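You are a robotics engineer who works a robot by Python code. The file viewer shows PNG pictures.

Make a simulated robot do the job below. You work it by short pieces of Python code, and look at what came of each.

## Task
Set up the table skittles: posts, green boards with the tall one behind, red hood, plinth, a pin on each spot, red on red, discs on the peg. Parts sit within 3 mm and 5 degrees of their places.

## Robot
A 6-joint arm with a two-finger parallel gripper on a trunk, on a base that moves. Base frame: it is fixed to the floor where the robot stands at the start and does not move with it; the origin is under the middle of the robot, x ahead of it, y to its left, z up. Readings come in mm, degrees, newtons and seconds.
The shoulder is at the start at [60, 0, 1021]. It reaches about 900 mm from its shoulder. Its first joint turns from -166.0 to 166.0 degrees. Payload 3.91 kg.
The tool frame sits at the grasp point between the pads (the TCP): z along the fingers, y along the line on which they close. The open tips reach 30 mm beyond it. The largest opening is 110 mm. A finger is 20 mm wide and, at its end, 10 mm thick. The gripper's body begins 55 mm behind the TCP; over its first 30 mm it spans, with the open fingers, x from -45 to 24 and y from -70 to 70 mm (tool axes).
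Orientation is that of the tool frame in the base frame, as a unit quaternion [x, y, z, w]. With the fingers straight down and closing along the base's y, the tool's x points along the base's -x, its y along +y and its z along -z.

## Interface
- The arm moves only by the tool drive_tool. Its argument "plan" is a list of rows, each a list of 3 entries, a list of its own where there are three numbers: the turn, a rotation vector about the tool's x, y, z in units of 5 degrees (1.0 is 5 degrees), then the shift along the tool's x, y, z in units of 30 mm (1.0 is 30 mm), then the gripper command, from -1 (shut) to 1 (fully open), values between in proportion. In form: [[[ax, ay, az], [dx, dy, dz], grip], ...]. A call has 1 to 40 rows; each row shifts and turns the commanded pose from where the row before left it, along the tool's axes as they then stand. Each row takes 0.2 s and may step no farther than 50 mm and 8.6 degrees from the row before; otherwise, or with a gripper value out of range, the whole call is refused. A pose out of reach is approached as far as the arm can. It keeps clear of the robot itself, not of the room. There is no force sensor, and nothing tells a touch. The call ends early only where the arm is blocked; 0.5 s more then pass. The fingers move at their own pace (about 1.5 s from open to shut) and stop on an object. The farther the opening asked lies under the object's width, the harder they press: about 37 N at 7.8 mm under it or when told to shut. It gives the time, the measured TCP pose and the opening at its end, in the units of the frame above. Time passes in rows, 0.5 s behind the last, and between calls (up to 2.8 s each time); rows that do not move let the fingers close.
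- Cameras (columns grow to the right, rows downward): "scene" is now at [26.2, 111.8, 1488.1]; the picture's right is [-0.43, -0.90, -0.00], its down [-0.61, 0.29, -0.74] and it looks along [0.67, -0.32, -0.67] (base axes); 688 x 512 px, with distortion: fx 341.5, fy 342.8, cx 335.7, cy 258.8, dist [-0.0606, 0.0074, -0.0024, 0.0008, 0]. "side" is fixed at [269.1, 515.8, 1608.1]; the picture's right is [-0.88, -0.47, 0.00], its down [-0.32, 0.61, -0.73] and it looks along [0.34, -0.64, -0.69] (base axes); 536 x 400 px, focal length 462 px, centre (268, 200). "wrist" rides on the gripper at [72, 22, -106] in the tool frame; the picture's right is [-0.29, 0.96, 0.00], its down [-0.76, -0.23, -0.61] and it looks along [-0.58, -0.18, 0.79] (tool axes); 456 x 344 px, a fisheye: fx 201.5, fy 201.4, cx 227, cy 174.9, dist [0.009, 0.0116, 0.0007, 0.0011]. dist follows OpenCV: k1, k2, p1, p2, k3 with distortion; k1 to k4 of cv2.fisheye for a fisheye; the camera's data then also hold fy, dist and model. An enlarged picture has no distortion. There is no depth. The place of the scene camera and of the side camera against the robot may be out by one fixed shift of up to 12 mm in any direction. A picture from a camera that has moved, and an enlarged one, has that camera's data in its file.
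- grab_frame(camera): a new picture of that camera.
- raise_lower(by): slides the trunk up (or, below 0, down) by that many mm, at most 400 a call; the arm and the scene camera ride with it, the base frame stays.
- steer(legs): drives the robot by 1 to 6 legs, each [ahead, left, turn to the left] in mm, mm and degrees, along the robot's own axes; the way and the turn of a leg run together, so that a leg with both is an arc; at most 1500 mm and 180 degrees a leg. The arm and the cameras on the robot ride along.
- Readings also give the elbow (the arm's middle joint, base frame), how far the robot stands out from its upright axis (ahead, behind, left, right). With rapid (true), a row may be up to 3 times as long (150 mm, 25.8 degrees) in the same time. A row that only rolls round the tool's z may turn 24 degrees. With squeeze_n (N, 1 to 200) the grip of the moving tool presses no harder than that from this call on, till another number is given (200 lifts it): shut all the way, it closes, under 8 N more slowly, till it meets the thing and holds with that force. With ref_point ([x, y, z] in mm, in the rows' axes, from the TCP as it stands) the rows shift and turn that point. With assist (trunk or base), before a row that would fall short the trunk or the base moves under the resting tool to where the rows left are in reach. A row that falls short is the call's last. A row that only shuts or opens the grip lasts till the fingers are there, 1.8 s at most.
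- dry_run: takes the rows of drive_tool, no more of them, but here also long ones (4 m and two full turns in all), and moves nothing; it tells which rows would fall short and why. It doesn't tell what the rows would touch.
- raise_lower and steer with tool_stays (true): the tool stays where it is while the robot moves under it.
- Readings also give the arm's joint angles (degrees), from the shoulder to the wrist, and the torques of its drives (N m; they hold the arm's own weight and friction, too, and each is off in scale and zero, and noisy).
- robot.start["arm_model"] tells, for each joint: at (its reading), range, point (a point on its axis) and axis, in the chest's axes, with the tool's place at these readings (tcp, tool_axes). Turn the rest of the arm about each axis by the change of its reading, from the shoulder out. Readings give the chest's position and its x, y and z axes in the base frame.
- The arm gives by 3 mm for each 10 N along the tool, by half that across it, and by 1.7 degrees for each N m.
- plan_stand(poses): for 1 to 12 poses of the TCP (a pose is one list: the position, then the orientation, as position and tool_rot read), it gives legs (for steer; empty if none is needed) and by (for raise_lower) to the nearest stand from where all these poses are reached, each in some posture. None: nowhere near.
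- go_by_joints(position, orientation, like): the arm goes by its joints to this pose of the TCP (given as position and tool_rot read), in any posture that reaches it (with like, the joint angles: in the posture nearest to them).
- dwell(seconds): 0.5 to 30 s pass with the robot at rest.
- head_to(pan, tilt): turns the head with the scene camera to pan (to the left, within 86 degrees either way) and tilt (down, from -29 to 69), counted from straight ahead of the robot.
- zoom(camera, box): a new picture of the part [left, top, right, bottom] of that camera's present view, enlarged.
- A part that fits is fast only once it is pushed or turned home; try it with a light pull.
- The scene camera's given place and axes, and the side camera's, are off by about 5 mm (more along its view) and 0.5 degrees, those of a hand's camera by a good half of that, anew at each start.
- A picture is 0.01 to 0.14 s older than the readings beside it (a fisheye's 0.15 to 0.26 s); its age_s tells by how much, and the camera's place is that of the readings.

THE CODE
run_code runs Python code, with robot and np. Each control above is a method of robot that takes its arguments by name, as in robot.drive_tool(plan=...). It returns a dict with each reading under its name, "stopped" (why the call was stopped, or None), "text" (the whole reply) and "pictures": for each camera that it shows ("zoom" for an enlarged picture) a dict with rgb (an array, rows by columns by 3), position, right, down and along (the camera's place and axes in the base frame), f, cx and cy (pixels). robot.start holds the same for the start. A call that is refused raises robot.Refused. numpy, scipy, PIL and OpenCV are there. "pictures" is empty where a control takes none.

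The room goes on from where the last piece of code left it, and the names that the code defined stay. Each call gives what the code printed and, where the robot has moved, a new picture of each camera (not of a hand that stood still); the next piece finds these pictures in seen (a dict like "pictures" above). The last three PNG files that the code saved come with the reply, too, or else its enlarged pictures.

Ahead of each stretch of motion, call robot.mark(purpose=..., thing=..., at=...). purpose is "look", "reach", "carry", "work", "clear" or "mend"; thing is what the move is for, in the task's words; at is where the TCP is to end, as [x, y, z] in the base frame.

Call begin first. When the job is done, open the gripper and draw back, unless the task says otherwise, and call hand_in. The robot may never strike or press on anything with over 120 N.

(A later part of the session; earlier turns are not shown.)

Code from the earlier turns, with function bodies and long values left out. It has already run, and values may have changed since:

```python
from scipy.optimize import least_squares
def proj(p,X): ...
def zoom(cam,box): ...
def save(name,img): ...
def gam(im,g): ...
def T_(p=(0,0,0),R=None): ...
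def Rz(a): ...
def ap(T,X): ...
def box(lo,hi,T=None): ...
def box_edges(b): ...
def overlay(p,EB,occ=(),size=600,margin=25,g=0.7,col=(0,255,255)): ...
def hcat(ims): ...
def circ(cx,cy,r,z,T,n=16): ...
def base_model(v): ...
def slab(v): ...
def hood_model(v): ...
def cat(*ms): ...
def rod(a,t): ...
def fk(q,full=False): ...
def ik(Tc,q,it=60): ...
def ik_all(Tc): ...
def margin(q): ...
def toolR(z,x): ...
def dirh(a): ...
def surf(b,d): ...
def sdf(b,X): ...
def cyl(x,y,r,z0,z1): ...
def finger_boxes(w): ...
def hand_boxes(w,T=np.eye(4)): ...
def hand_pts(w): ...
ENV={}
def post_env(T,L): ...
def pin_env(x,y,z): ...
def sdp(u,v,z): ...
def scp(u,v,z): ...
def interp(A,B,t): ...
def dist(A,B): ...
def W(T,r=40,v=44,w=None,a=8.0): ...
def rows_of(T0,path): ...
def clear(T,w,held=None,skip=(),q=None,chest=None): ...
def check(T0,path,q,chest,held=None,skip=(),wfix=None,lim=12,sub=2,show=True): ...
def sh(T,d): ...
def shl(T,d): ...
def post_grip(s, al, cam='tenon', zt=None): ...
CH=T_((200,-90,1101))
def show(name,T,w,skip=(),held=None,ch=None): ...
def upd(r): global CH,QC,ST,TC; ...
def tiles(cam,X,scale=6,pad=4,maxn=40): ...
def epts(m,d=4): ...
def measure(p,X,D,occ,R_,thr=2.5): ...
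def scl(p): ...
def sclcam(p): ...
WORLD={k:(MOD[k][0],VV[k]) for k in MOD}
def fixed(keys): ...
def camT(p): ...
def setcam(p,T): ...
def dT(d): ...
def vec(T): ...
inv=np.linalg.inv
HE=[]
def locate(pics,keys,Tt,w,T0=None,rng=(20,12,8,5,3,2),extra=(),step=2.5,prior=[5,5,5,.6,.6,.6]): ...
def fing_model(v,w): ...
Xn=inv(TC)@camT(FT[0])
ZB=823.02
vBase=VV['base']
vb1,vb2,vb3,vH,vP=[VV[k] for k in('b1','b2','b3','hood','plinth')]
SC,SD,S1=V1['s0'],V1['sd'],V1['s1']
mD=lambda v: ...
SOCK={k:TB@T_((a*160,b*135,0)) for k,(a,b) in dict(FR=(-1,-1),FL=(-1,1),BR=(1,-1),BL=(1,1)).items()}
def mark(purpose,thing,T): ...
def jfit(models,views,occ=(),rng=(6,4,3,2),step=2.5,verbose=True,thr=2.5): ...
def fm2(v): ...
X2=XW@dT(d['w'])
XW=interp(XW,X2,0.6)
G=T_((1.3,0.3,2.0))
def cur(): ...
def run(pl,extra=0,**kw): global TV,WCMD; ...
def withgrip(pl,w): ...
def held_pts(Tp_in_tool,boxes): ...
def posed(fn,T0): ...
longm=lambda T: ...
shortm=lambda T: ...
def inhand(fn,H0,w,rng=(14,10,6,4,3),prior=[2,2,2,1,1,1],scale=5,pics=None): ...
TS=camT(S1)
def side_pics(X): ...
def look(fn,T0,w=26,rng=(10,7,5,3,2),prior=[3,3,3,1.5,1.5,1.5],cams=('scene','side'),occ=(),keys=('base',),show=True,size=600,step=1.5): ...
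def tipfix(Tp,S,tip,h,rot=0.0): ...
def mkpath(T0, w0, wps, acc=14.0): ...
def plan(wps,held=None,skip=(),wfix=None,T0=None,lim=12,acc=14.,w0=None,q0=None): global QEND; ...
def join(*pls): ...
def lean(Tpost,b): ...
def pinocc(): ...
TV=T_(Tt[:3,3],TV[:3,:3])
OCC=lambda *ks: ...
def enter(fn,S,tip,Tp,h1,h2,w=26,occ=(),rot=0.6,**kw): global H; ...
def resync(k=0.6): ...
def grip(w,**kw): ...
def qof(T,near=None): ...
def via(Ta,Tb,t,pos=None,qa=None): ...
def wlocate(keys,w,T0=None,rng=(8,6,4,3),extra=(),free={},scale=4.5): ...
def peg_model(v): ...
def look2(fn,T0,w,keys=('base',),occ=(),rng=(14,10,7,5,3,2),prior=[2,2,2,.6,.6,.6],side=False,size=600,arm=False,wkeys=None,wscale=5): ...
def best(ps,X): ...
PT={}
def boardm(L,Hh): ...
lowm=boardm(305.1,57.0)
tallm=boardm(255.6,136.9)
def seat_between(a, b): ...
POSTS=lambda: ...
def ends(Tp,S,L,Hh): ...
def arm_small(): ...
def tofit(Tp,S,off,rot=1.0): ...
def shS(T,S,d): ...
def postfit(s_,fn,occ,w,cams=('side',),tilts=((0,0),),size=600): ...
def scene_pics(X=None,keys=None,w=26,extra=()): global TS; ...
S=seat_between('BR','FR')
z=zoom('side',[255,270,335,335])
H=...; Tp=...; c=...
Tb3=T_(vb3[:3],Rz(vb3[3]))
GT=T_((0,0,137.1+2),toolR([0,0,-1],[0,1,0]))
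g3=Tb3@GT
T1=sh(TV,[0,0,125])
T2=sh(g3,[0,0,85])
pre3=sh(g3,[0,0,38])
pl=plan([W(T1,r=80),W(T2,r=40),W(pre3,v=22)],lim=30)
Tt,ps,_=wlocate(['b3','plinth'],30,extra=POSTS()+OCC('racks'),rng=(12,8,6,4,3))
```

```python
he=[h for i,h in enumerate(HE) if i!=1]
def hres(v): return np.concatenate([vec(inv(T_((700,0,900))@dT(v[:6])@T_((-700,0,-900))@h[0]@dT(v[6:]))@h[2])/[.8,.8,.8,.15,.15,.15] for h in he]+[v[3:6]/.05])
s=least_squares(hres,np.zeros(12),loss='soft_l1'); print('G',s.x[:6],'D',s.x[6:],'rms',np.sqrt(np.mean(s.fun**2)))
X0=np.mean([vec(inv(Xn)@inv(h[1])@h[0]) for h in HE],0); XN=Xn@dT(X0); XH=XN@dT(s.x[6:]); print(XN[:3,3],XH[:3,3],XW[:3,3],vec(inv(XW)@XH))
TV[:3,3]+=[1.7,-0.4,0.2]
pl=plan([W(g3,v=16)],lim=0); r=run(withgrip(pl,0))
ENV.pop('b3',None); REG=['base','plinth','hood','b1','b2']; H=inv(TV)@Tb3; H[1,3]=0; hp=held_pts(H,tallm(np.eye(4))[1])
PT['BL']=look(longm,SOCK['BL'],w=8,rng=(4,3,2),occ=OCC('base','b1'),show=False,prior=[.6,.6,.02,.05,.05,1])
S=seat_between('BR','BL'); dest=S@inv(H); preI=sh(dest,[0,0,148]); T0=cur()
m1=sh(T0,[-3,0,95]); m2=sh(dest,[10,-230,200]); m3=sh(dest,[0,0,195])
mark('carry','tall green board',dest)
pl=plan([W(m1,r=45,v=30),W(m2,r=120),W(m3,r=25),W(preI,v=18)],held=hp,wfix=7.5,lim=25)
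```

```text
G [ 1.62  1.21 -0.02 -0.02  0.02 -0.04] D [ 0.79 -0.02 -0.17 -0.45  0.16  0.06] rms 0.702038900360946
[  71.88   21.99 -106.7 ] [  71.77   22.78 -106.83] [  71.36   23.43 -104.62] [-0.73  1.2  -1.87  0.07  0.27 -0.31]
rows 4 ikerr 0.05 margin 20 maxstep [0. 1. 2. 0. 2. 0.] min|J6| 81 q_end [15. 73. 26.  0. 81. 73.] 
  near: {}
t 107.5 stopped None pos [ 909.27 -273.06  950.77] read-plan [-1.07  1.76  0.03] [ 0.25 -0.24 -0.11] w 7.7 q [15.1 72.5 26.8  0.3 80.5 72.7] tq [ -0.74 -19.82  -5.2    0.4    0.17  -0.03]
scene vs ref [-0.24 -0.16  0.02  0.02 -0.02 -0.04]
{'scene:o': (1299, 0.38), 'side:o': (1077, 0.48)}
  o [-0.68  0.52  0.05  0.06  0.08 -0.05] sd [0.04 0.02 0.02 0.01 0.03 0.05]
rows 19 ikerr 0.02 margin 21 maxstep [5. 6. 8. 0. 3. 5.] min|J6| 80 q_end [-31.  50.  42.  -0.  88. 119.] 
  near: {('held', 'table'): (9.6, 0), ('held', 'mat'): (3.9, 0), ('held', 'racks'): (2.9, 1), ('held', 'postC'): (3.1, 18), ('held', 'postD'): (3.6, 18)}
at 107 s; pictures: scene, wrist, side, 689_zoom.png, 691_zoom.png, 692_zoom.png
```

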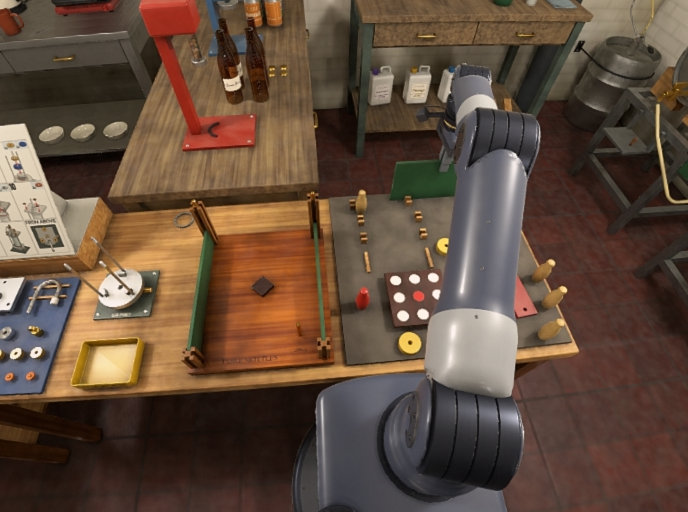

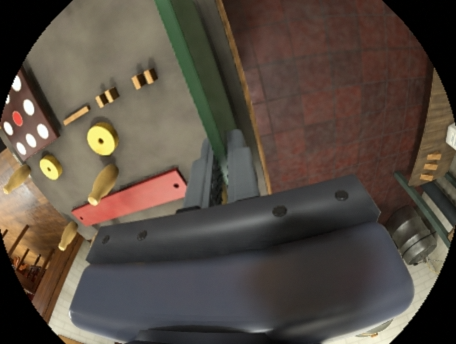

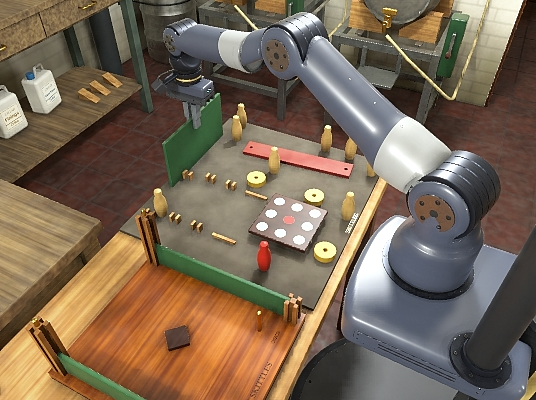

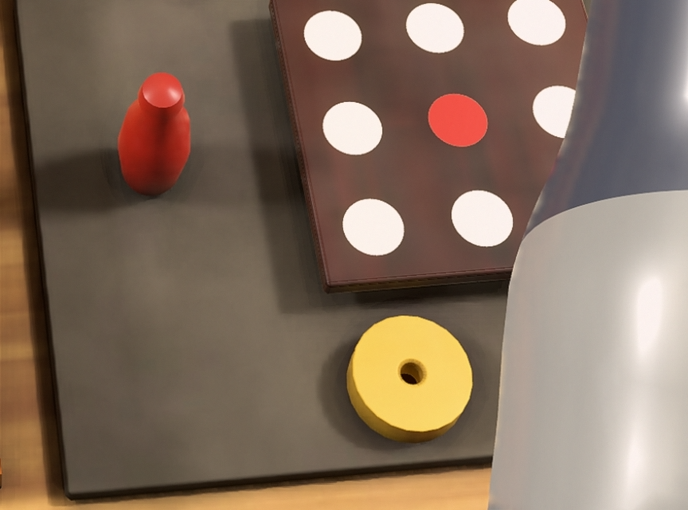

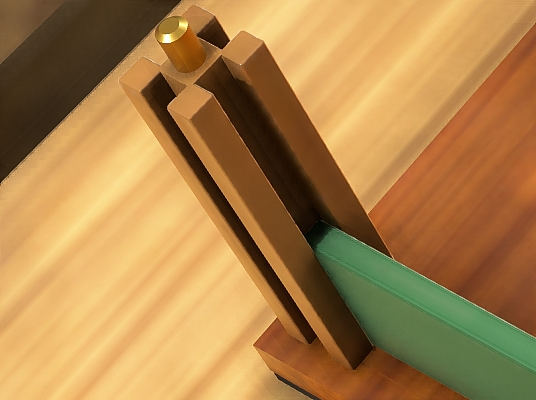

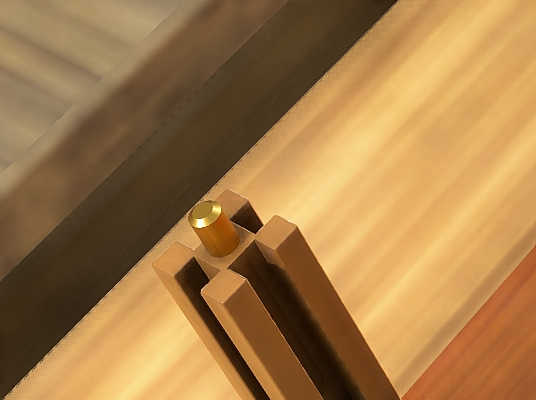

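```python
pc=ap(inv(X2),[0,0,25.]); XW=T_(np.array([0,0,25.])-XH[:3,:3]@pc,XH[:3,:3]); print(XW[:3,3])
preI=sh(dest,[0,0,157]); m3=sh(dest,[0,0,200])
r=run(plan([W(m1,r=45,v=30),W(m2,r=120),W(m3,r=25),W(preI,v=18)],held=hp,wfix=7.5,lim=25))
Tp=look(tallm,TV@H,w=7.5,rng=(16,12,8,5,3,2),occ=POSTS(),size=500,step=2); c=ends(Tp,S,255.6,136.9)
```

```text
[  71.58   23.11 -105.59]
rows 19 ikerr 0.02 margin 20 maxstep [5. 6. 8. 0. 3. 5.] min|J6| 80 q_end [-31.  50.  41.  -0.  89. 119.] 
  near: {('held', 'table'): (9.5, 0), ('held', 'mat'): (3.8, 0), ('held', 'racks'): (2.9, 1), ('held', 'postC'): (5.0, 18), ('held', 'postD'): (5.4, 18)}
t 112.3 stopped None pos [ 775.81  207.57 1119.12] read-plan [-1.51 -0.77 -0.12] [0.08 0.08 0.2 ] w 7.7 q [-31.   49.4  41.9   0.   88.6 118.9] tq [  0.15 -18.73  -6.32   0.03   0.     0.1 ]
scene vs ref [-0.52 -0.52  1.12 -0.03 -0.02 -0.04]
{'scene:o': (483, 0.33), 'side:o': (851, 0.29)}
  o [-0.04 -1.69 -1.41 -0.14  0.08  0.12] sd [0.05 0.03 0.05 0.02 0.01 0.01]
  rear-bottom [  0.23  -1.69 155.91] rear-top [  0.41  -1.35 155.91] front-bottom [ -0.31  -1.69 155.28] rot [-0.14  0.08  0.12]
at 112 s; pictures: scene, wrist, side
```

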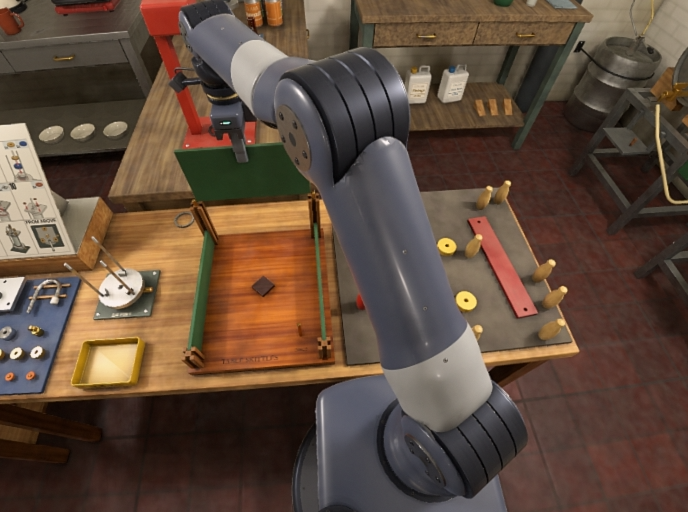

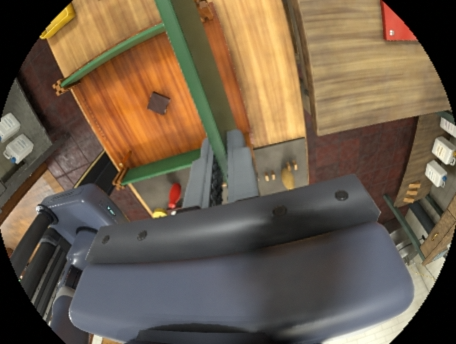

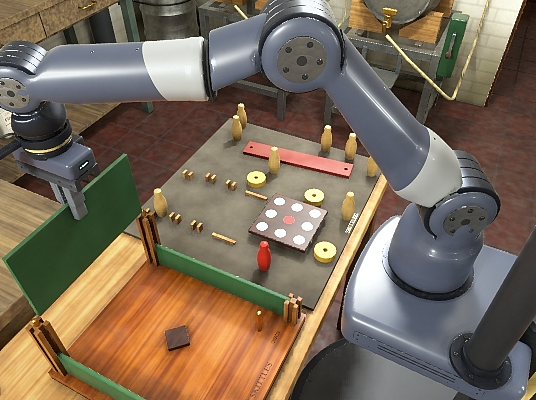

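```python
H=inv(TV)@Tp
r=run(plan([W(tofit(Tp,S,(0,0,143),0.0),v=5)],wfix=7.5,lim=0))
Tp=look(tallm,TV@H,w=7.5,rng=(8,5,3,2),occ=POSTS(),show=False,step=2); c=ends(Tp,S,255.6,136.9); H=inv(TV)@Tp
if abs(c[[0,2],:2]).max()<1.3:
    r=run(plan([W(tofit(Tp,S,(0,0,141.5),0),v=2,r=.3),W(tofit(Tp,S,(0,0,135),0),v=3)],wfix=7.5,lim=0))
    Tp=look(tallm,TV@H,w=7.5,rng=(8,5,3,2),occ=POSTS(),show=False,step=2); c=ends(Tp,S,255.6,136.9)
def zat(cam,X,hw=30):
    p=robot.grab_frame(camera=cam)['pictures'][cam]; T={'side':camT(SD),'scene':TS,'wrist':TV@XW}[cam]; u=proj(setcam(p,T),X)[0]; Hh,Wd=p['rgb'].shape[:2]; hh=hw*Hh/Wd if cam!='wrist' else hw
    u=np.clip(u,[hw,hh],[Wd-hw,Hh-hh]); return setcam(zoom(cam,[u[0]-hw,u[1]-hh,u[0]+hw,u[1]+hh]),T)
save('a.png',hcat([gam(zat(cm,ap(PT[k],[0,0,138]),26)['rgb'],.7) for cm,k in(('side','BL'),('side','BR'),('scene','BL'))]))
```

```text
rows 4 ikerr 0.01 margin 26 maxstep [0. 0. 0. 0. 1. 0.] min|J6| 87 q_end [-31.  50.  43.   0.  87. 119.] 
  near: {}
t 113.3 stopped None pos [ 775.79  209.26 1106.53] read-plan [-1.59  0.44 -0.93] [-0.    0.16  0.2 ] w 7.7 q [-31.1  50.   43.    0.   86.9 119. ] tq [  0.24 -19.    -6.15  -0.01  -0.12   0.  ]
scene vs ref [-0.61 -0.48  1.1  -0.02 -0.02 -0.04]
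{'scene:o': (505, 0.27), 'side:o': (844, 0.31)}
  o [ 0.29  0.27 -0.31 -0.04  0.04 -0.  ] sd [0.05 0.03 0.06 0.02 0.01 0.01]
  rear-bottom [  0.55   0.27 143.08] rear-top [  0.84   0.69 143.08] front-bottom [  0.04   0.27 142.29] rot [-0.18  0.12  0.12]
rows 5 ikerr 0.00 margin 28 maxstep [0. 0. 0. 0. 0. 0.] min|J6| 86 q_end [-31.  50.  44.   0.  86. 119.] 
  near: {}
t 114.6 stopped None pos [ 775.51  208.98 1098.84] read-plan [-1.51 -0.18 -0.44] [0.08 0.08 0.2 ] w 7.7 q [-31.1  50.2  43.9   0.   85.8 119. ] tq [ -0.19 -18.37  -6.08  -0.01  -0.14   0.04]
scene vs ref [-0.51 -0.48  1.12 -0.02 -0.02 -0.04]
{'scene:o': (553, 0.46), 'side:o': (569, 0.34)}
  o [ 0.44  0.08  0.17  0.04  0.06 -0.02] sd [0.05 0.04 0.06 0.02 0.02 0.02]
  rear-bottom [  0.66   0.08 135.48] rear-top [  1.09   0.41 135.47] front-bottom [  0.22   0.08 134.87] rot [-0.14  0.18  0.1 ]
at 115 s; pictures: scene, wrist, side, a.png
```

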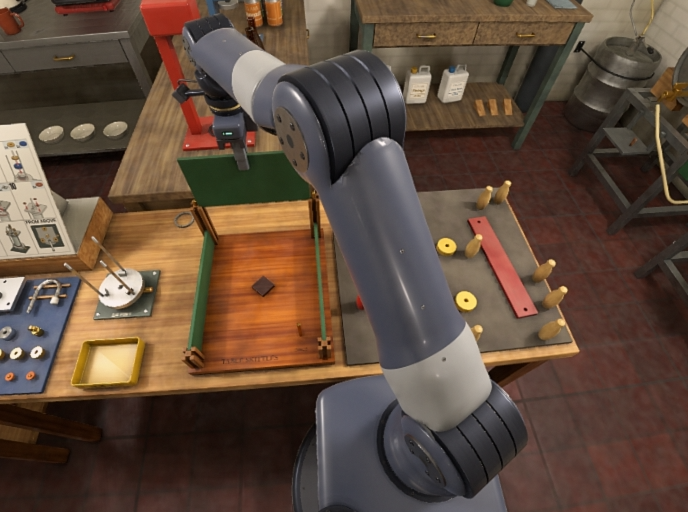

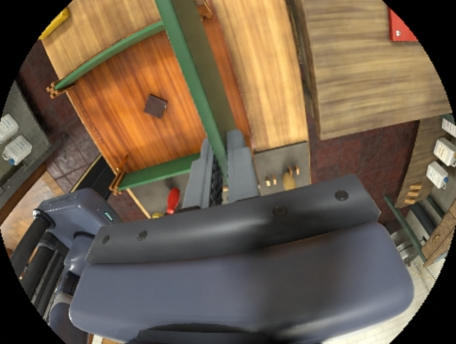

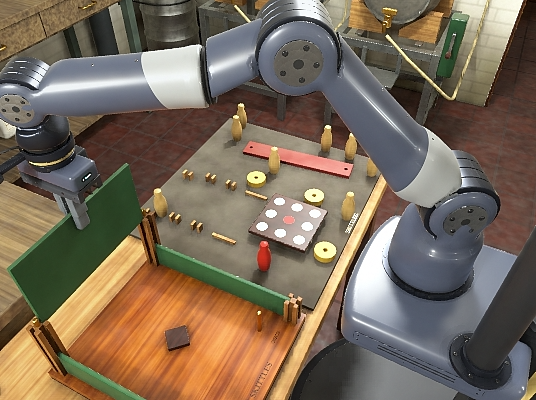

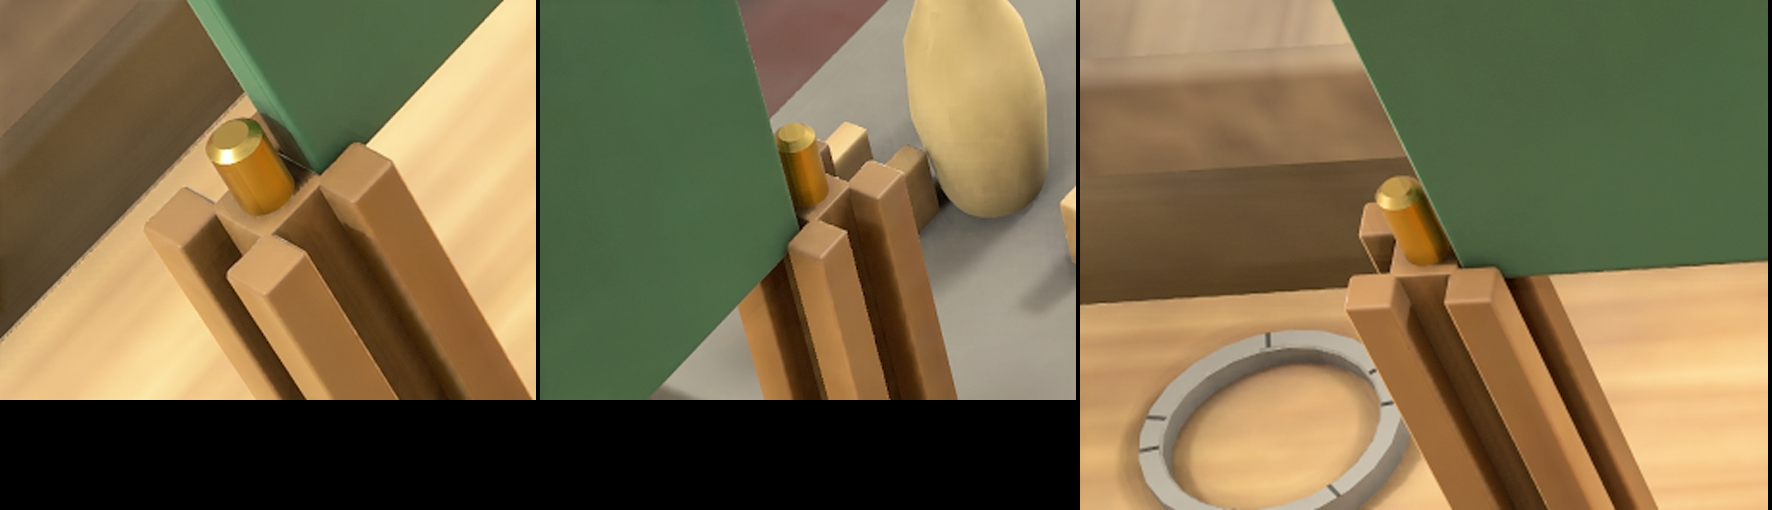

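```python
H=inv(TV)@Tp
r=run(plan([W(tofit(Tp,S,(0,0,8),0.5),v=22,r=3),W(tofit(Tp,S,(0,0,-0.8),0.5),v=5)],wfix=7.5,lim=0))
Tp=look(tallm,S,w=7.5,rng=(8,5,3,2),occ=POSTS()+OCC('base','b1','b2'),show=False,step=2); c=ends(Tp,S,255.6,136.9)
assert c[0,2]<1.5 and c[2,2]<1.5
ENV['b3']=tallm(S)[1]; SBk=S.copy(); WORLD['b3']=(slab,np.r_[S[:3,3],np.degrees(np.arctan2(S[1,0],S[0,0])),vb3[4:]]); REG=['base','plinth','hood','b1','b2']
mark('clear','tall green board',sh(TV,[0,0,60])); r=grip(30); resync(.4)
Th=T_(vH[:3],Rz(vH[3])); GH=T_((0,0,31.5),toolR([0,0,-1],[0,1,0])); gH=Th@GH; show('hood',gH,66,skip=['hood'],ch=G@CH)
mark('reach','red hood',gH); T1=sh(TV,[0,0,85]); T2=sh(gH,[0,0,130]); preH=sh(gH,[0,0,28])
pl=plan([W(T1,r=55),W(T2,r=70,w=66),W(preH,v=24)],lim=25); r=run(pl)
Tt,ps,_=wlocate(['hood','plinth'],66,extra=OCC('racks'),rng=(12,8,6,4,3))
save('a.png',overlay(setcam(zoom('wrist',[120,20,330,230]),Tt@XW),cat(hood_model(vH),([e for b in hand_boxes(66,Tt)[:6] for e in box_edges(b)],[])),hand_boxes(66,Tt),size=700))
```

```text
rows 10 ikerr 0.05 margin 29 maxstep [0. 1. 2. 0. 3. 0.] min|J6| 68 q_end [-31.  58.  54.   0.  68. 119.] 
  near: {}
t 116.8 stopped None pos [774.86 208.71 962.87] read-plan [-1.26  1.09 -0.17] [-0.07 -0.08  0.17] w 7.7 q [-31.3  57.9  53.8  -0.2  68.1 119.4] tq [ -2.15 -17.69  -5.04   0.81  -0.19  -0.18]
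scene vs ref [-0.15 -0.3   0.22  0.   -0.06 -0.03]
{'scene:o': (254, 0.15), 'side:o': (585, 0.29)}
  o [-1.48  2.24  3.71 -0.48 -0.36 -0.28] sd [0.15 0.22 0.22 0.08 0.02 0.06]
  rear-bottom [-2.11  2.24  4.78] rear-top [-2.96  3.4   4.78] front-bottom [-0.86  2.23  2.63] rot [-0.48 -0.36 -0.28]
Traceback (most recent call last):
  File "code73", line 5, in <module>
    assert c[0,2]<1.5 and c[2,2]<1.5
           ^^^^^^^^^^^^^^^^^^^^^^^^^
AssertionError
at 117 s; pictures: scene, wrist, side, 766_zoom.png, 767_zoom.png, 768_zoom.png
```

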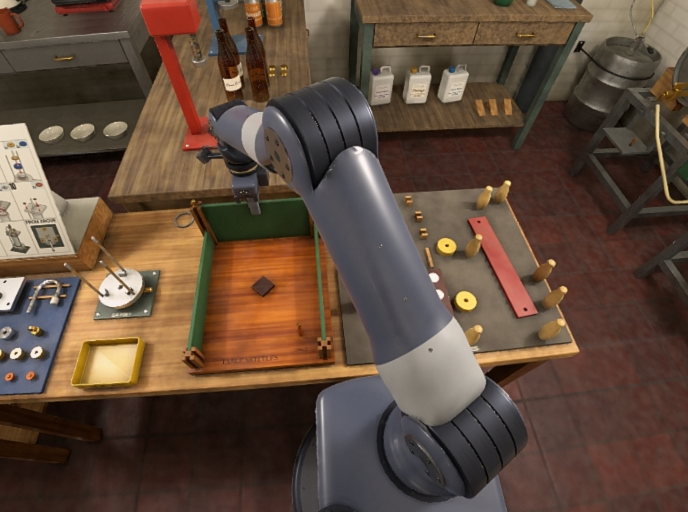

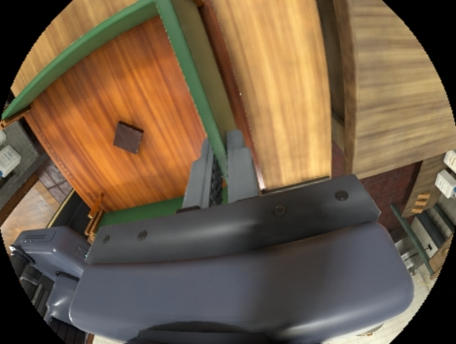

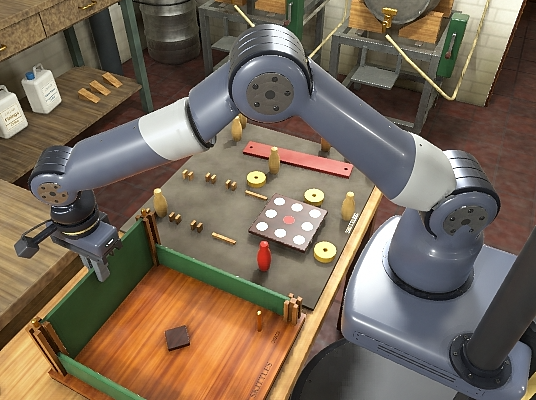

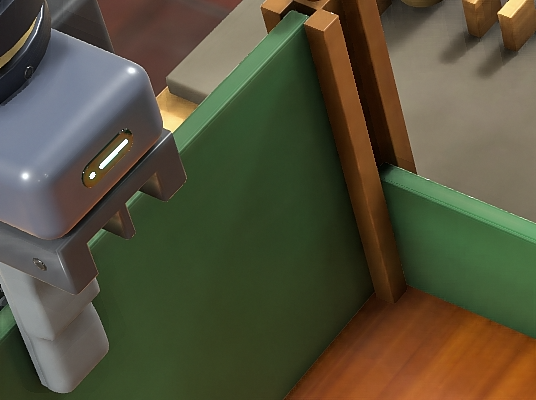

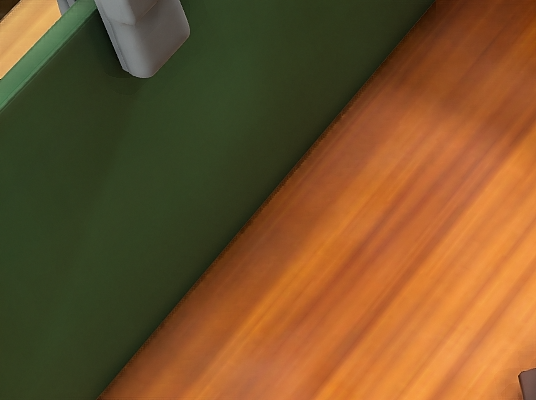

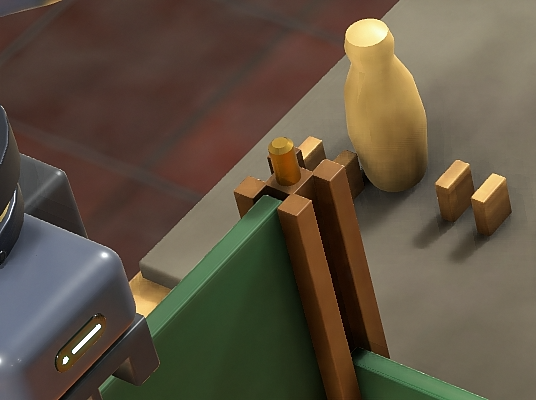

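```python
ENV['b3']=tallm(S)[1]; SBk=S.copy(); WORLD['b3']=(slab,np.r_[S[:3,3],np.degrees(np.arctan2(S[1,0],S[0,0])),vb3[4:]]); REG=['base','plinth','hood','b1','b2']
mark('clear','tall green board',sh(TV,[0,0,60])); r=grip(30); resync(.4)
Th=T_(vH[:3],Rz(vH[3])); GH=T_((0,0,31.5),toolR([0,0,-1],[0,1,0])); gH=Th@GH; show('hood',gH,66,skip=['hood'],ch=G@CH)
mark('reach','red hood',gH); T1=sh(TV,[0,0,85]); T2=sh(gH,[0,0,130]); preH=sh(gH,[0,0,28])
pl=plan([W(T1,r=55),W(T2,r=70,w=66),W(preH,v=24)],lim=25); r=run(pl)
Tt,ps,_=wlocate(['hood','plinth'],66,extra=OCC('racks'),rng=(12,8,6,4,3))
save('a.png',overlay(setcam(zoom('wrist',[120,20,330,230]),Tt@XW),cat(hood_model(vH),([e for b in hand_boxes(66,Tt)[:6] for e in box_edges(b)],[])),hand_boxes(66,Tt),size=700))
REG=['base','plinth']
Tp=look(tallm,SBk,w=66,rng=(5,3,2),occ=POSTS()+OCC('base','b1','b2'),show=False,step=2,prior=[.7,.3,2,.1,.3,.2]); c=ends(Tp,SBk,255.6,136.9)
```

```text
t 117.6 stopped None pos [774.86 208.71 962.87] read-plan [-1.56  1.89 -0.07] [-0.15  0.    0.17] w 29.2 q [-31.3  58.   53.8  -0.1  68.  119.4] tq [  0.26 -18.74  -4.97   0.01  -0.01   0.  ]
hood [ 668. -394.  843.] [([36.0, 59.0, 79.0, 0.0, 42.0, 136.0], 36), ([36.0, 59.0, 79.0, -180.0, -42.0, -44.0], -16)] {('fing', 'table'): 7.3, ('fing', 'mat'): 1.6}
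rows 22 ikerr 0.02 margin 36 maxstep [5. 5. 7. 0. 4. 2.] min|J6| 45 q_end [ 36.  55.  79.   0.  45. 136.] 
  near: {('fing', 'b3'): (9.8, 0), ('fing', 'postD'): (24.3, 6), ('fing', 'pin4'): (21.4, 21), ('fing', 'hood'): (21.3, 21)}
t 123.0 stopped None pos [ 668.47 -394.38  870.76] read-plan [-2.07  1.28 -1.56] [-0.01  0.11  0.22] w 65.5 q [ 36.2  55.4  79.8  -0.2  44.8 136.1] tq [ -0.23 -17.16  -3.24  -0.12  -0.07   0.07]
{'w:plinth': (464, 0.37), 'w:hood': (457, 0.12)}
  cam w [ 1.87 -1.46  0.82 -0.05  0.08 -0.15] sd [0.08 0.15 0.08 0.04 0.03 0.02]
tool by wrist cam - plan [-1.01 -1.34 -2.41] [0.04 0.04 0.17]
scene vs ref [-0.02 -0.07  0.31  0.01 -0.01  0.01]
{'scene:o': (409, 0.11), 'side:o': (723, 0.21)}
  o [-0.27  0.46  1.05  0.01  0.13 -0.13] sd [0.11 0.17 0.17 0.06 0.02 0.05]
  rear-bottom [-0.55  0.46  1.03] rear-top [-0.24  0.44  1.03] front-bottom [0.02 0.45 1.07] rot [ 0.01  0.13 -0.13]
at 123 s; pictures: scene, wrist, side, a.png
```

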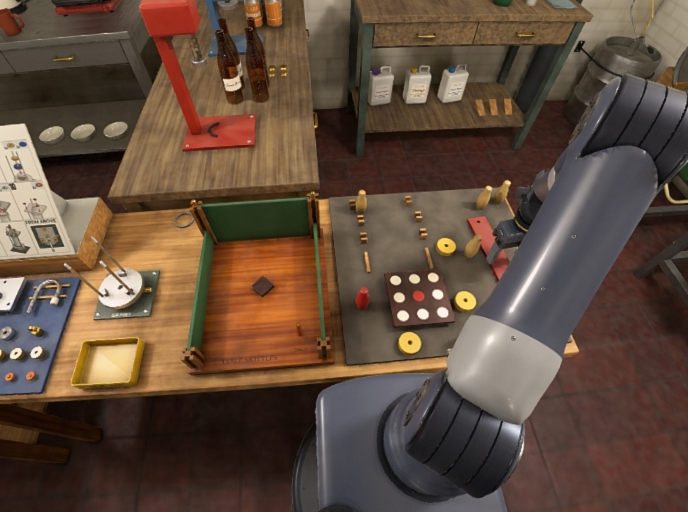

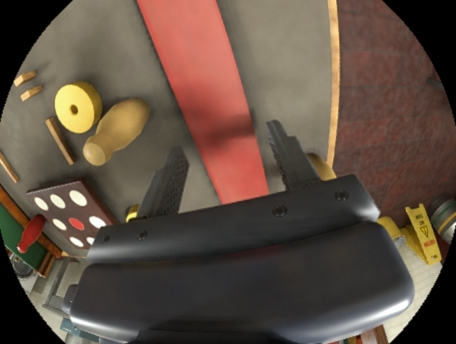

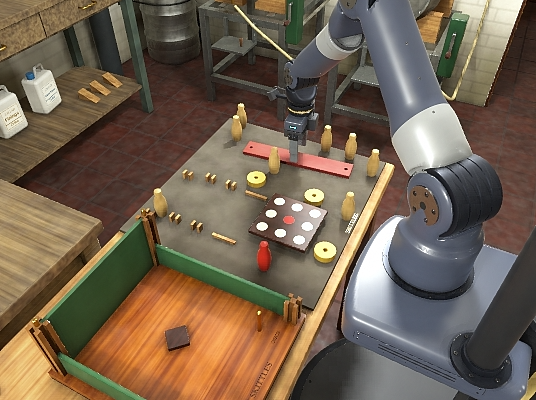

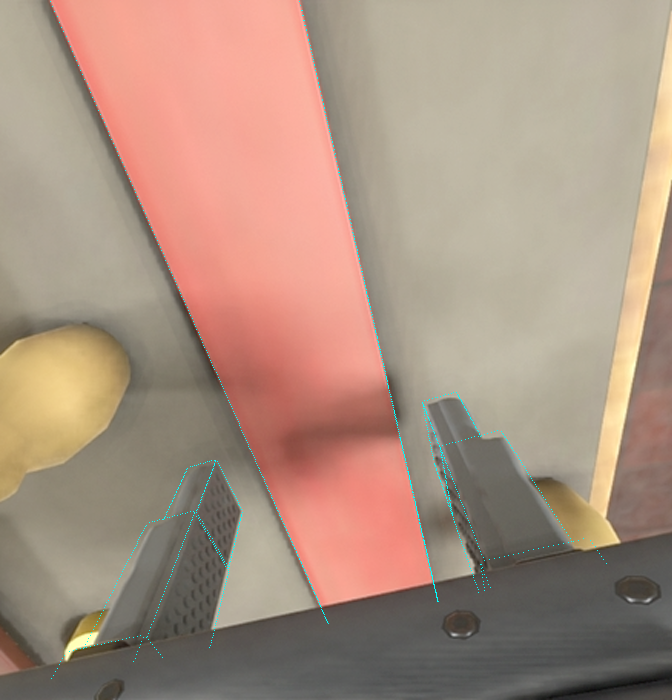

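```python
TV[:3,3]+=[-1.3,-0.9,-2.1]
pl=plan([W(gH,v=10)],lim=0); r=run(withgrip(pl,0))
for s_ in('BL','BR'):
    PT[s_]=look(longm,PT[s_],w=52,rng=(5,4,3,2),occ=OCC('base','b1','b2','b3'),show=False,prior=[.6,.6,.03,.3,.3,1]); print(s_,vec(inv(SOCK[s_])@PT[s_]))
def pinm(v): T=T_((v[0],v[1],v[2])); return circ(0,0,v[3],0,T,12),[]
ims=[]
for cm in('side','scene'):
    for k in('BL','BR'):
        z=zat(cm,ap(PT[k],[0,0,145]),22); ims.append(overlay(z,cat(longm(PT[k]@T_((0,0,0))),(circ(0,0,4,151.5,PT[k])+circ(0,0,2.6,153,PT[k]),[])),size=420))
z=zat('wrist',vP[:3]-[0,0,12],40); ims.append(gam(z['rgb'],.45)); save('a.png',hcat(ims))
```

```text
rows 4 ikerr 0.02 margin 36 maxstep [0. 1. 0. 0. 1. 0.] min|J6| 42 q_end [ 36.  59.  79.   0.  42. 136.] 
  near: {}
t 125.2 stopped None pos [ 668.47 -394.38  842.76] read-plan [0.03 1.58 1.54] [-0.02  0.23  0.22] w 51.0 q [ 36.   58.6  79.   -0.3  42.5 136.4] tq [ -0.36 -16.93  -3.88  -0.15   0.02   0.07]
scene vs ref [ 0.01 -0.07  0.35  0.01 -0.    0.01]
{'scene:o': (1017, 0.45), 'side:o': (1078, 0.41)}
  o [ 0.76 -0.1   0.02  0.01 -0.14  0.23] sd [0.05 0.02 0.03 0.01 0.03 0.06]
BL [ 0.08  0.42  0.07  0.07 -0.06  0.18]
scene vs ref [-0.02 -0.04  0.31  0.02 -0.    0.  ]
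{'scene:o': (1482, 0.63), 'side:o': (742, 0.28)}
  o [-0.19  0.23  0.05  0.03  0.06  0.24] sd [0.05 0.04 0.03 0.02 0.03 0.1 ]
BR [-0.15  0.52  0.09 -0.03  0.    0.51]
at 125 s; pictures: scene, wrist, side
```

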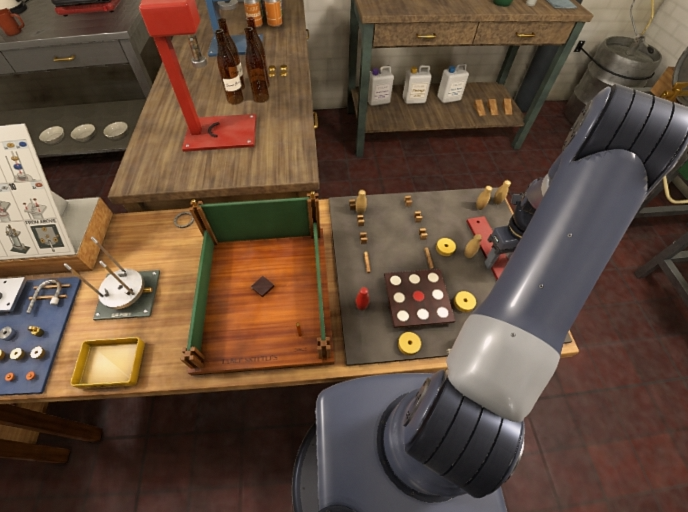

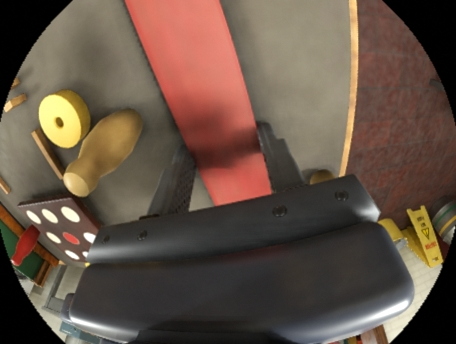

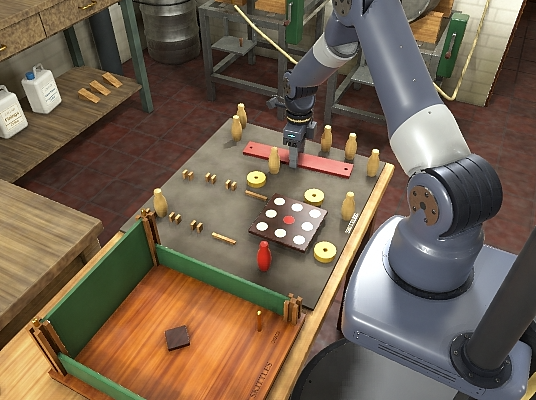

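View /workdir/runs/start0/a.png

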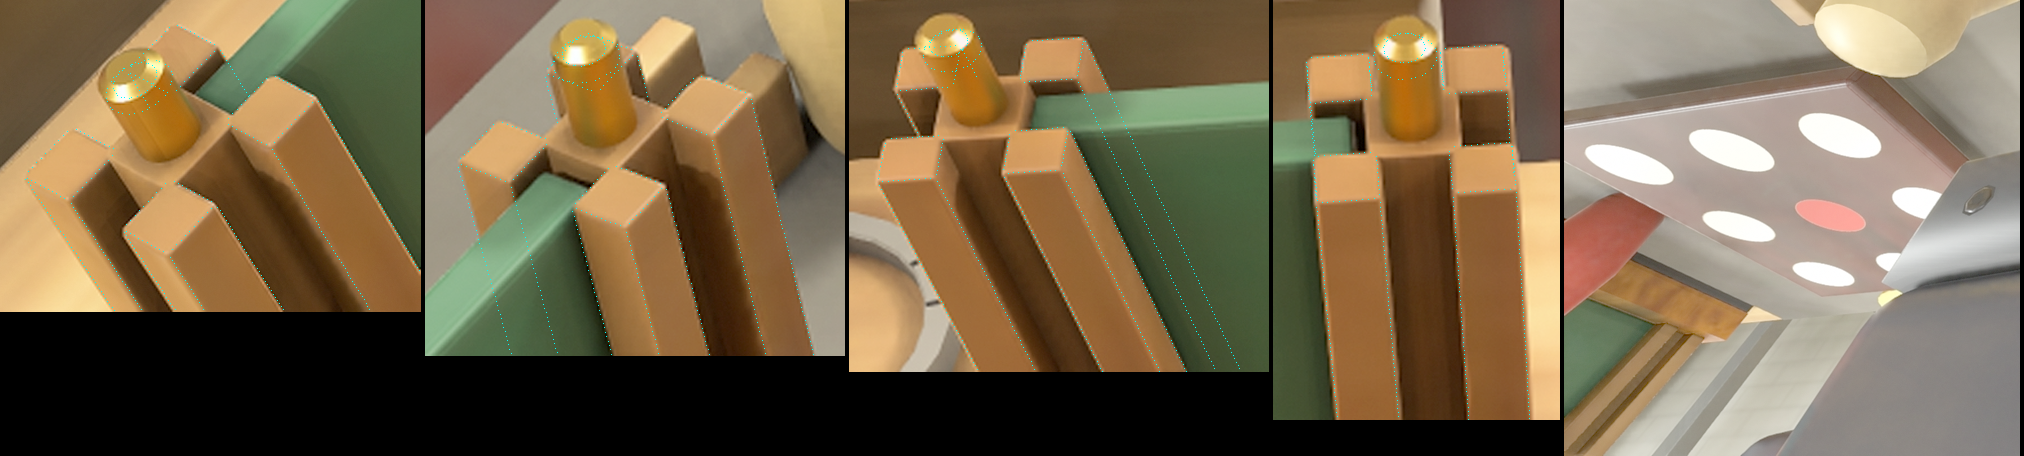

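```python
def hoodm(T):
    b=box([-25.88,-149.85,0],[25.88,149.85,9.5],T); return box_edges(b)+circ(0.14,134.95,4.55,9.5,T)+circ(0.14,-134.95,4.55,9.5,T),[b]
for k,s_ in(('C','BL'),('D','BR')): ENV['post'+k]=list(longm(PT[s_])[1])+[box([-3.9,-3.9,139],[3.9,3.9,155.7],PT[s_])]
ENV.pop('hood',None); H=inv(TV)@Th; H[1,3]=0; hp=held_pts(H,hoodm(np.eye(4))[1])
pa,pb=ap(PT['BR'],[0,0,150]),ap(PT['BL'],[0,0,150]); d=pb-pa; print(np.linalg.norm(d))
S=T_(np.r_[(pa+pb)[:2]/2,ZB+139.8],Rz(np.degrees(np.arctan2(d[1],d[0]))-90)); dest=S@inv(H); mark('carry','red hood',dest)
m1=sh(TV,[0,0,190]); m2=sh(dest,[0,0,85])
r=run(plan([W(m1,r=90,v=35),W(m2,r=40),W(sh(dest,[0,0,22]),v=18)],held=hp,wfix=51,lim=25))
REG=['base','plinth','b1','b2']
Tp=look(hoodm,TV@H,w=51,rng=(16,12,8,5,3,2),occ=POSTS(),size=450,step=2); c=ends(Tp,S,270,9.5)
```

```text
269.64558022350843
rows 24 ikerr 0.01 margin 35 maxstep [5. 4. 7. 0. 4. 2.] min|J6| 42 q_end [-31.  55.  51.  -0.  75. 119.] 
  near: {('fing', 'table'): (10.5, 0), ('fing', 'mat'): (4.8, 0), ('fing', 'pin4'): (24.8, 0), ('body', 'pin4'): (21.5, 0), ('held', 'table'): (9.0, 0), ('held', 'mat'): (3.3, 0), ('held', 'pin4'): (24.5, 0), ('held', 'pin6'): (22.2, 0), ('held', 'postC'): (6.0, 23), ('held', 'postD'): (6.0, 23), ('held', 'b3'): (24.9, 23)}
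t 130.9 stopped None pos [ 776.01  207.59 1016.32] read-plan [0.09 1.51 0.88] [-0.25  0.24  0.28] w 51.0 q [-31.   54.7  50.1   0.   75.4 118.9] tq [ -0.09 -19.74  -6.01   0.1   -0.1   -0.02]
scene vs ref [-0.29 -0.23  0.2   0.   -0.    0.03]
{'scene:o': (343, 0.18), 'side:o': (751, 0.12)}
  o [0.1  0.58 1.47 0.37 0.55 0.36] sd [0.13 0.07 0.15 0.03 0.05 0.03]
  rear-bottom [ 0.96  0.58 22.59] rear-top [ 1.05  0.52 22.59] front-bottom [-0.75  0.57 24.35] rot [0.37 0.55 0.36]
at 131 s; pictures: scene, wrist, side, look.png
```

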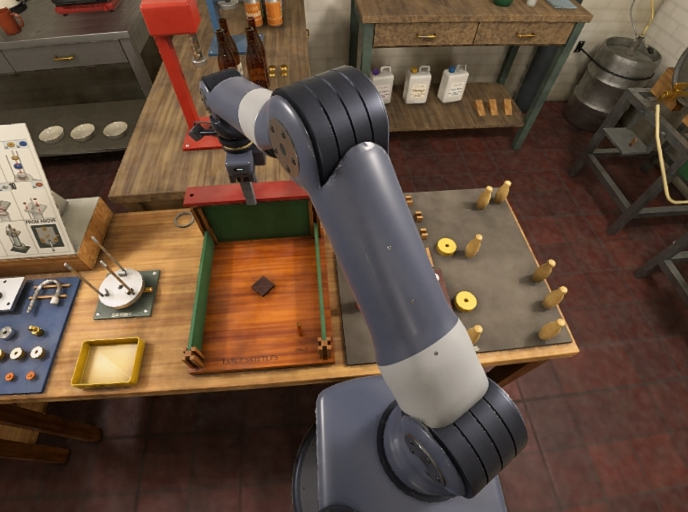

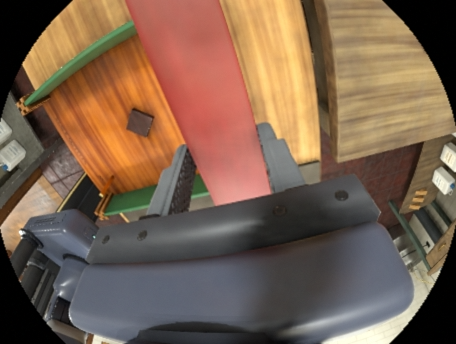

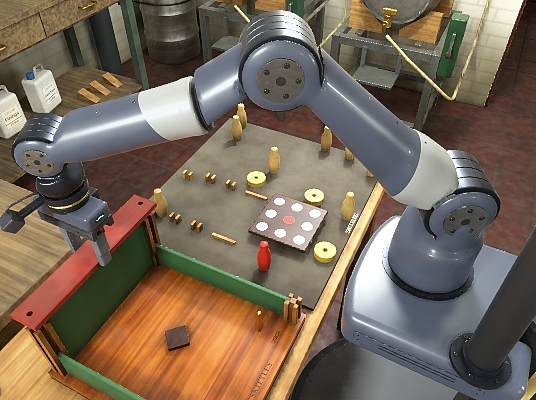

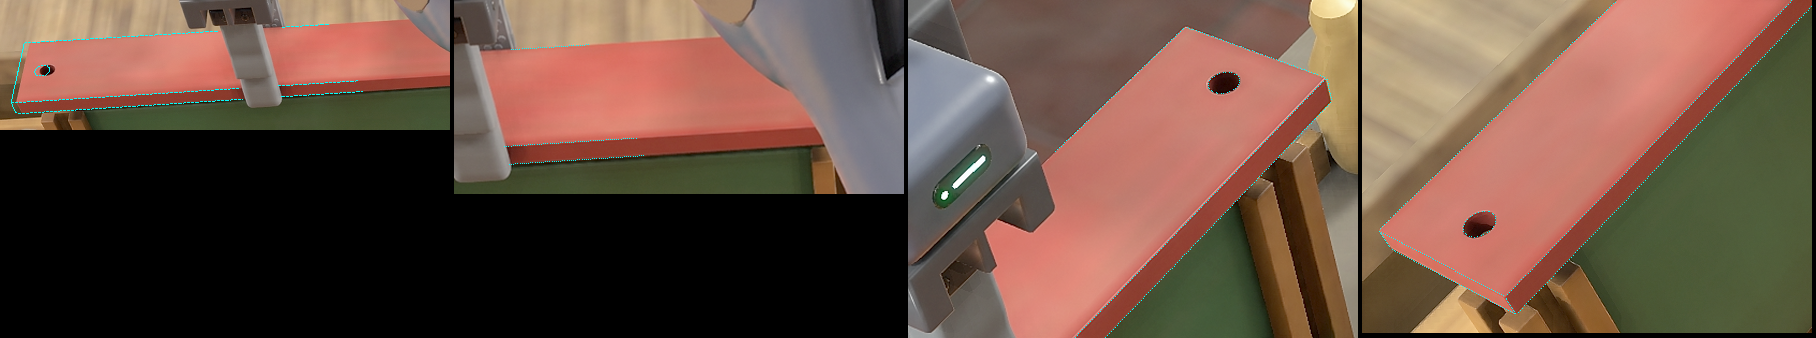

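```python
o=SD['position']; Tq=Tp.copy(); dvec=(Tp[:3,3]-o)/np.linalg.norm(Tp[:3,3]-o); Tq[:3,3]+=dvec*3; Tq[:3,:3]=S[:3,:3]@Rz(0.3)
Tp=look(hoodm,Tq,w=51,rng=(8,6,4,3,2),occ=POSTS(),show=False,step=2); c=ends(Tp,S,270,9.5)
save('a.png',hcat([overlay(zat(cm,ap(Tp,[0,y,5]),24),hoodm(Tp),size=560,margin=40) for cm,y in(('scene',135),('side',135),('side',-135))]))
```

```text
scene vs ref [-0.29 -0.22  0.2   0.   -0.    0.03]
{'scene:o': (343, 0.16), 'side:o': (750, 0.13)}
  o [-1.77  1.16  2.21  0.38  0.55  0.07] sd [0.13 0.07 0.15 0.03 0.05 0.03]
  rear-bottom [ 0.94  0.6  22.62] rear-top [ 1.03  0.53 22.62] front-bottom [-0.8   0.58 24.41] rot [0.38 0.55 0.37]
at 131 s; pictures: a.png
```

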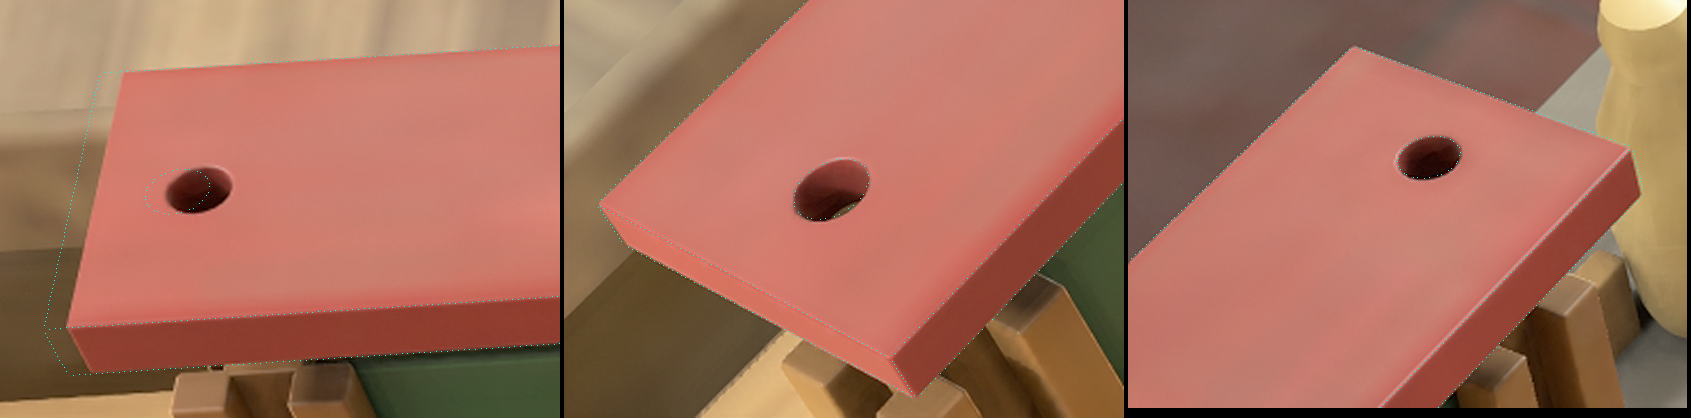

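```python
def hoode(T):
    E,B=hoodm(T); out=[]
    for a,b in E:
        if np.linalg.norm(a-b)>100: d=(b-a)/np.linalg.norm(b-a); out+=[(a,a+12*d),(b-12*d,b)]
        else: out.append((a,b))
    return out,B
Tq=Tp.copy(); Tq[:3,3]+=dvec*4
Tq=look(hoode,Tq,w=51,rng=(8,6,4,3,2),occ=POSTS(),show=False,step=1,prior=[4,4,4,.3,.5,.5]); c=ends(Tq,S,270,9.5)
save('a.png',hcat([overlay(zat(cm,ap(Tq,[0,y,5]),24),hoodm(Tq),size=560,margin=40) for cm,y in(('scene',135),('side',135),('side',-135))]))
print('tool implied - plan',(Tq@inv(H))[:3,3]-TV[:3,3])
```

```text
scene vs ref [-0.28 -0.21  0.22  0.   -0.    0.02]
{'scene:o': (256, 0.19), 'side:o': (315, 0.4)}
  o [ 0.23  0.29  0.14 -0.45 -0.16 -0.48] sd [0.06 0.02 0.04 0.02 0.11 0.02]
  rear-bottom [ 2.38 -0.63 20.96] rear-top [ 2.44 -0.62 20.96] front-bottom [ 2.86 -0.63 20.59] rot [-0.08  0.39 -0.1 ]
tool implied - plan [ 2.85 -0.5  -1.23]
at 131 s; pictures: a.png
```

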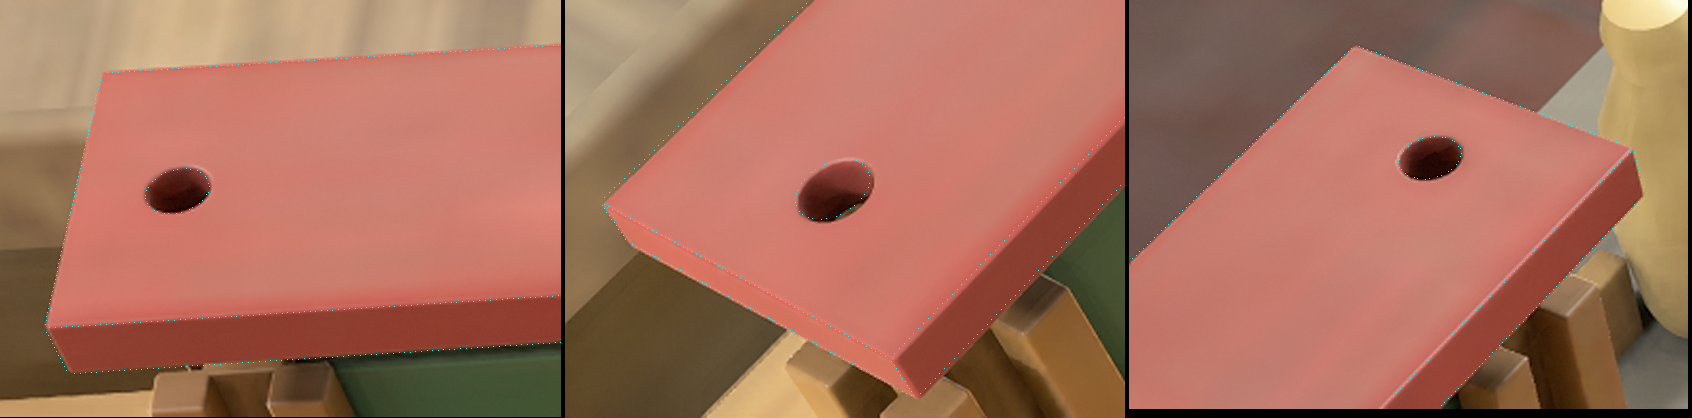

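```python
WORLD['pFR']=(lambda v:shortm(PT['FR']),np.zeros(1)); WORLD['pFL']=(lambda v:shortm(PT['FL']),np.zeros(1))
Tt,ps,_=wlocate(['base','b1','b2','pFR','pFL'],51,extra=POSTS()+hoodm(Tq)[1]+OCC('b3'),rng=(10,8,6,4,3))
Hw,psw=inhand(hoodm,H,51,rng=(12,8,6,4,3),prior=[1,.01,1,.2,.2,.3]); print('in hand',vec(inv(H)@Hw)); ends(Tt@Hw,S,270,9.5)
save('a.png',overlay(setcam(zoom('wrist',[60,0,300,240]),Tt@XW),cat(hoodm(Tq),base_model(vBase),slab(WORLD['b1'][1])),hand_boxes(51,Tt),size=800))
```

```text
{'w:base': (574, 0.31), 'w:b1': (429, 0.43), 'w:pFL': (198, 0.74), 'w:b2': (367, 0.28), 'w:pFR': (381, 0.62)}
  cam w [ 2.79 -2.15  1.83 -0.13 -0.34 -0.35] sd [0.13 0.16 0.07 0.02 0.02 0.01]
tool by wrist cam - plan [ 2.07  0.71 -2.04] [-0.01  0.5   0.06]
{'w:h': (220, 0.07)}
  h [ 0.57 -0.    0.42  0.14  0.01 -0.06] sd [0.04 0.01 0.12 0.09 0.2  0.03]
in hand [ 0.57 -0.    0.42  0.14  0.01 -0.06]
  rear-bottom [ 2.38  0.65 20.02] rear-top [ 2.47  0.62 20.02] front-bottom [ 2.39  0.65 20.74] rot [0.15 0.51 0.  ]
at 131 s; pictures: a.png
```

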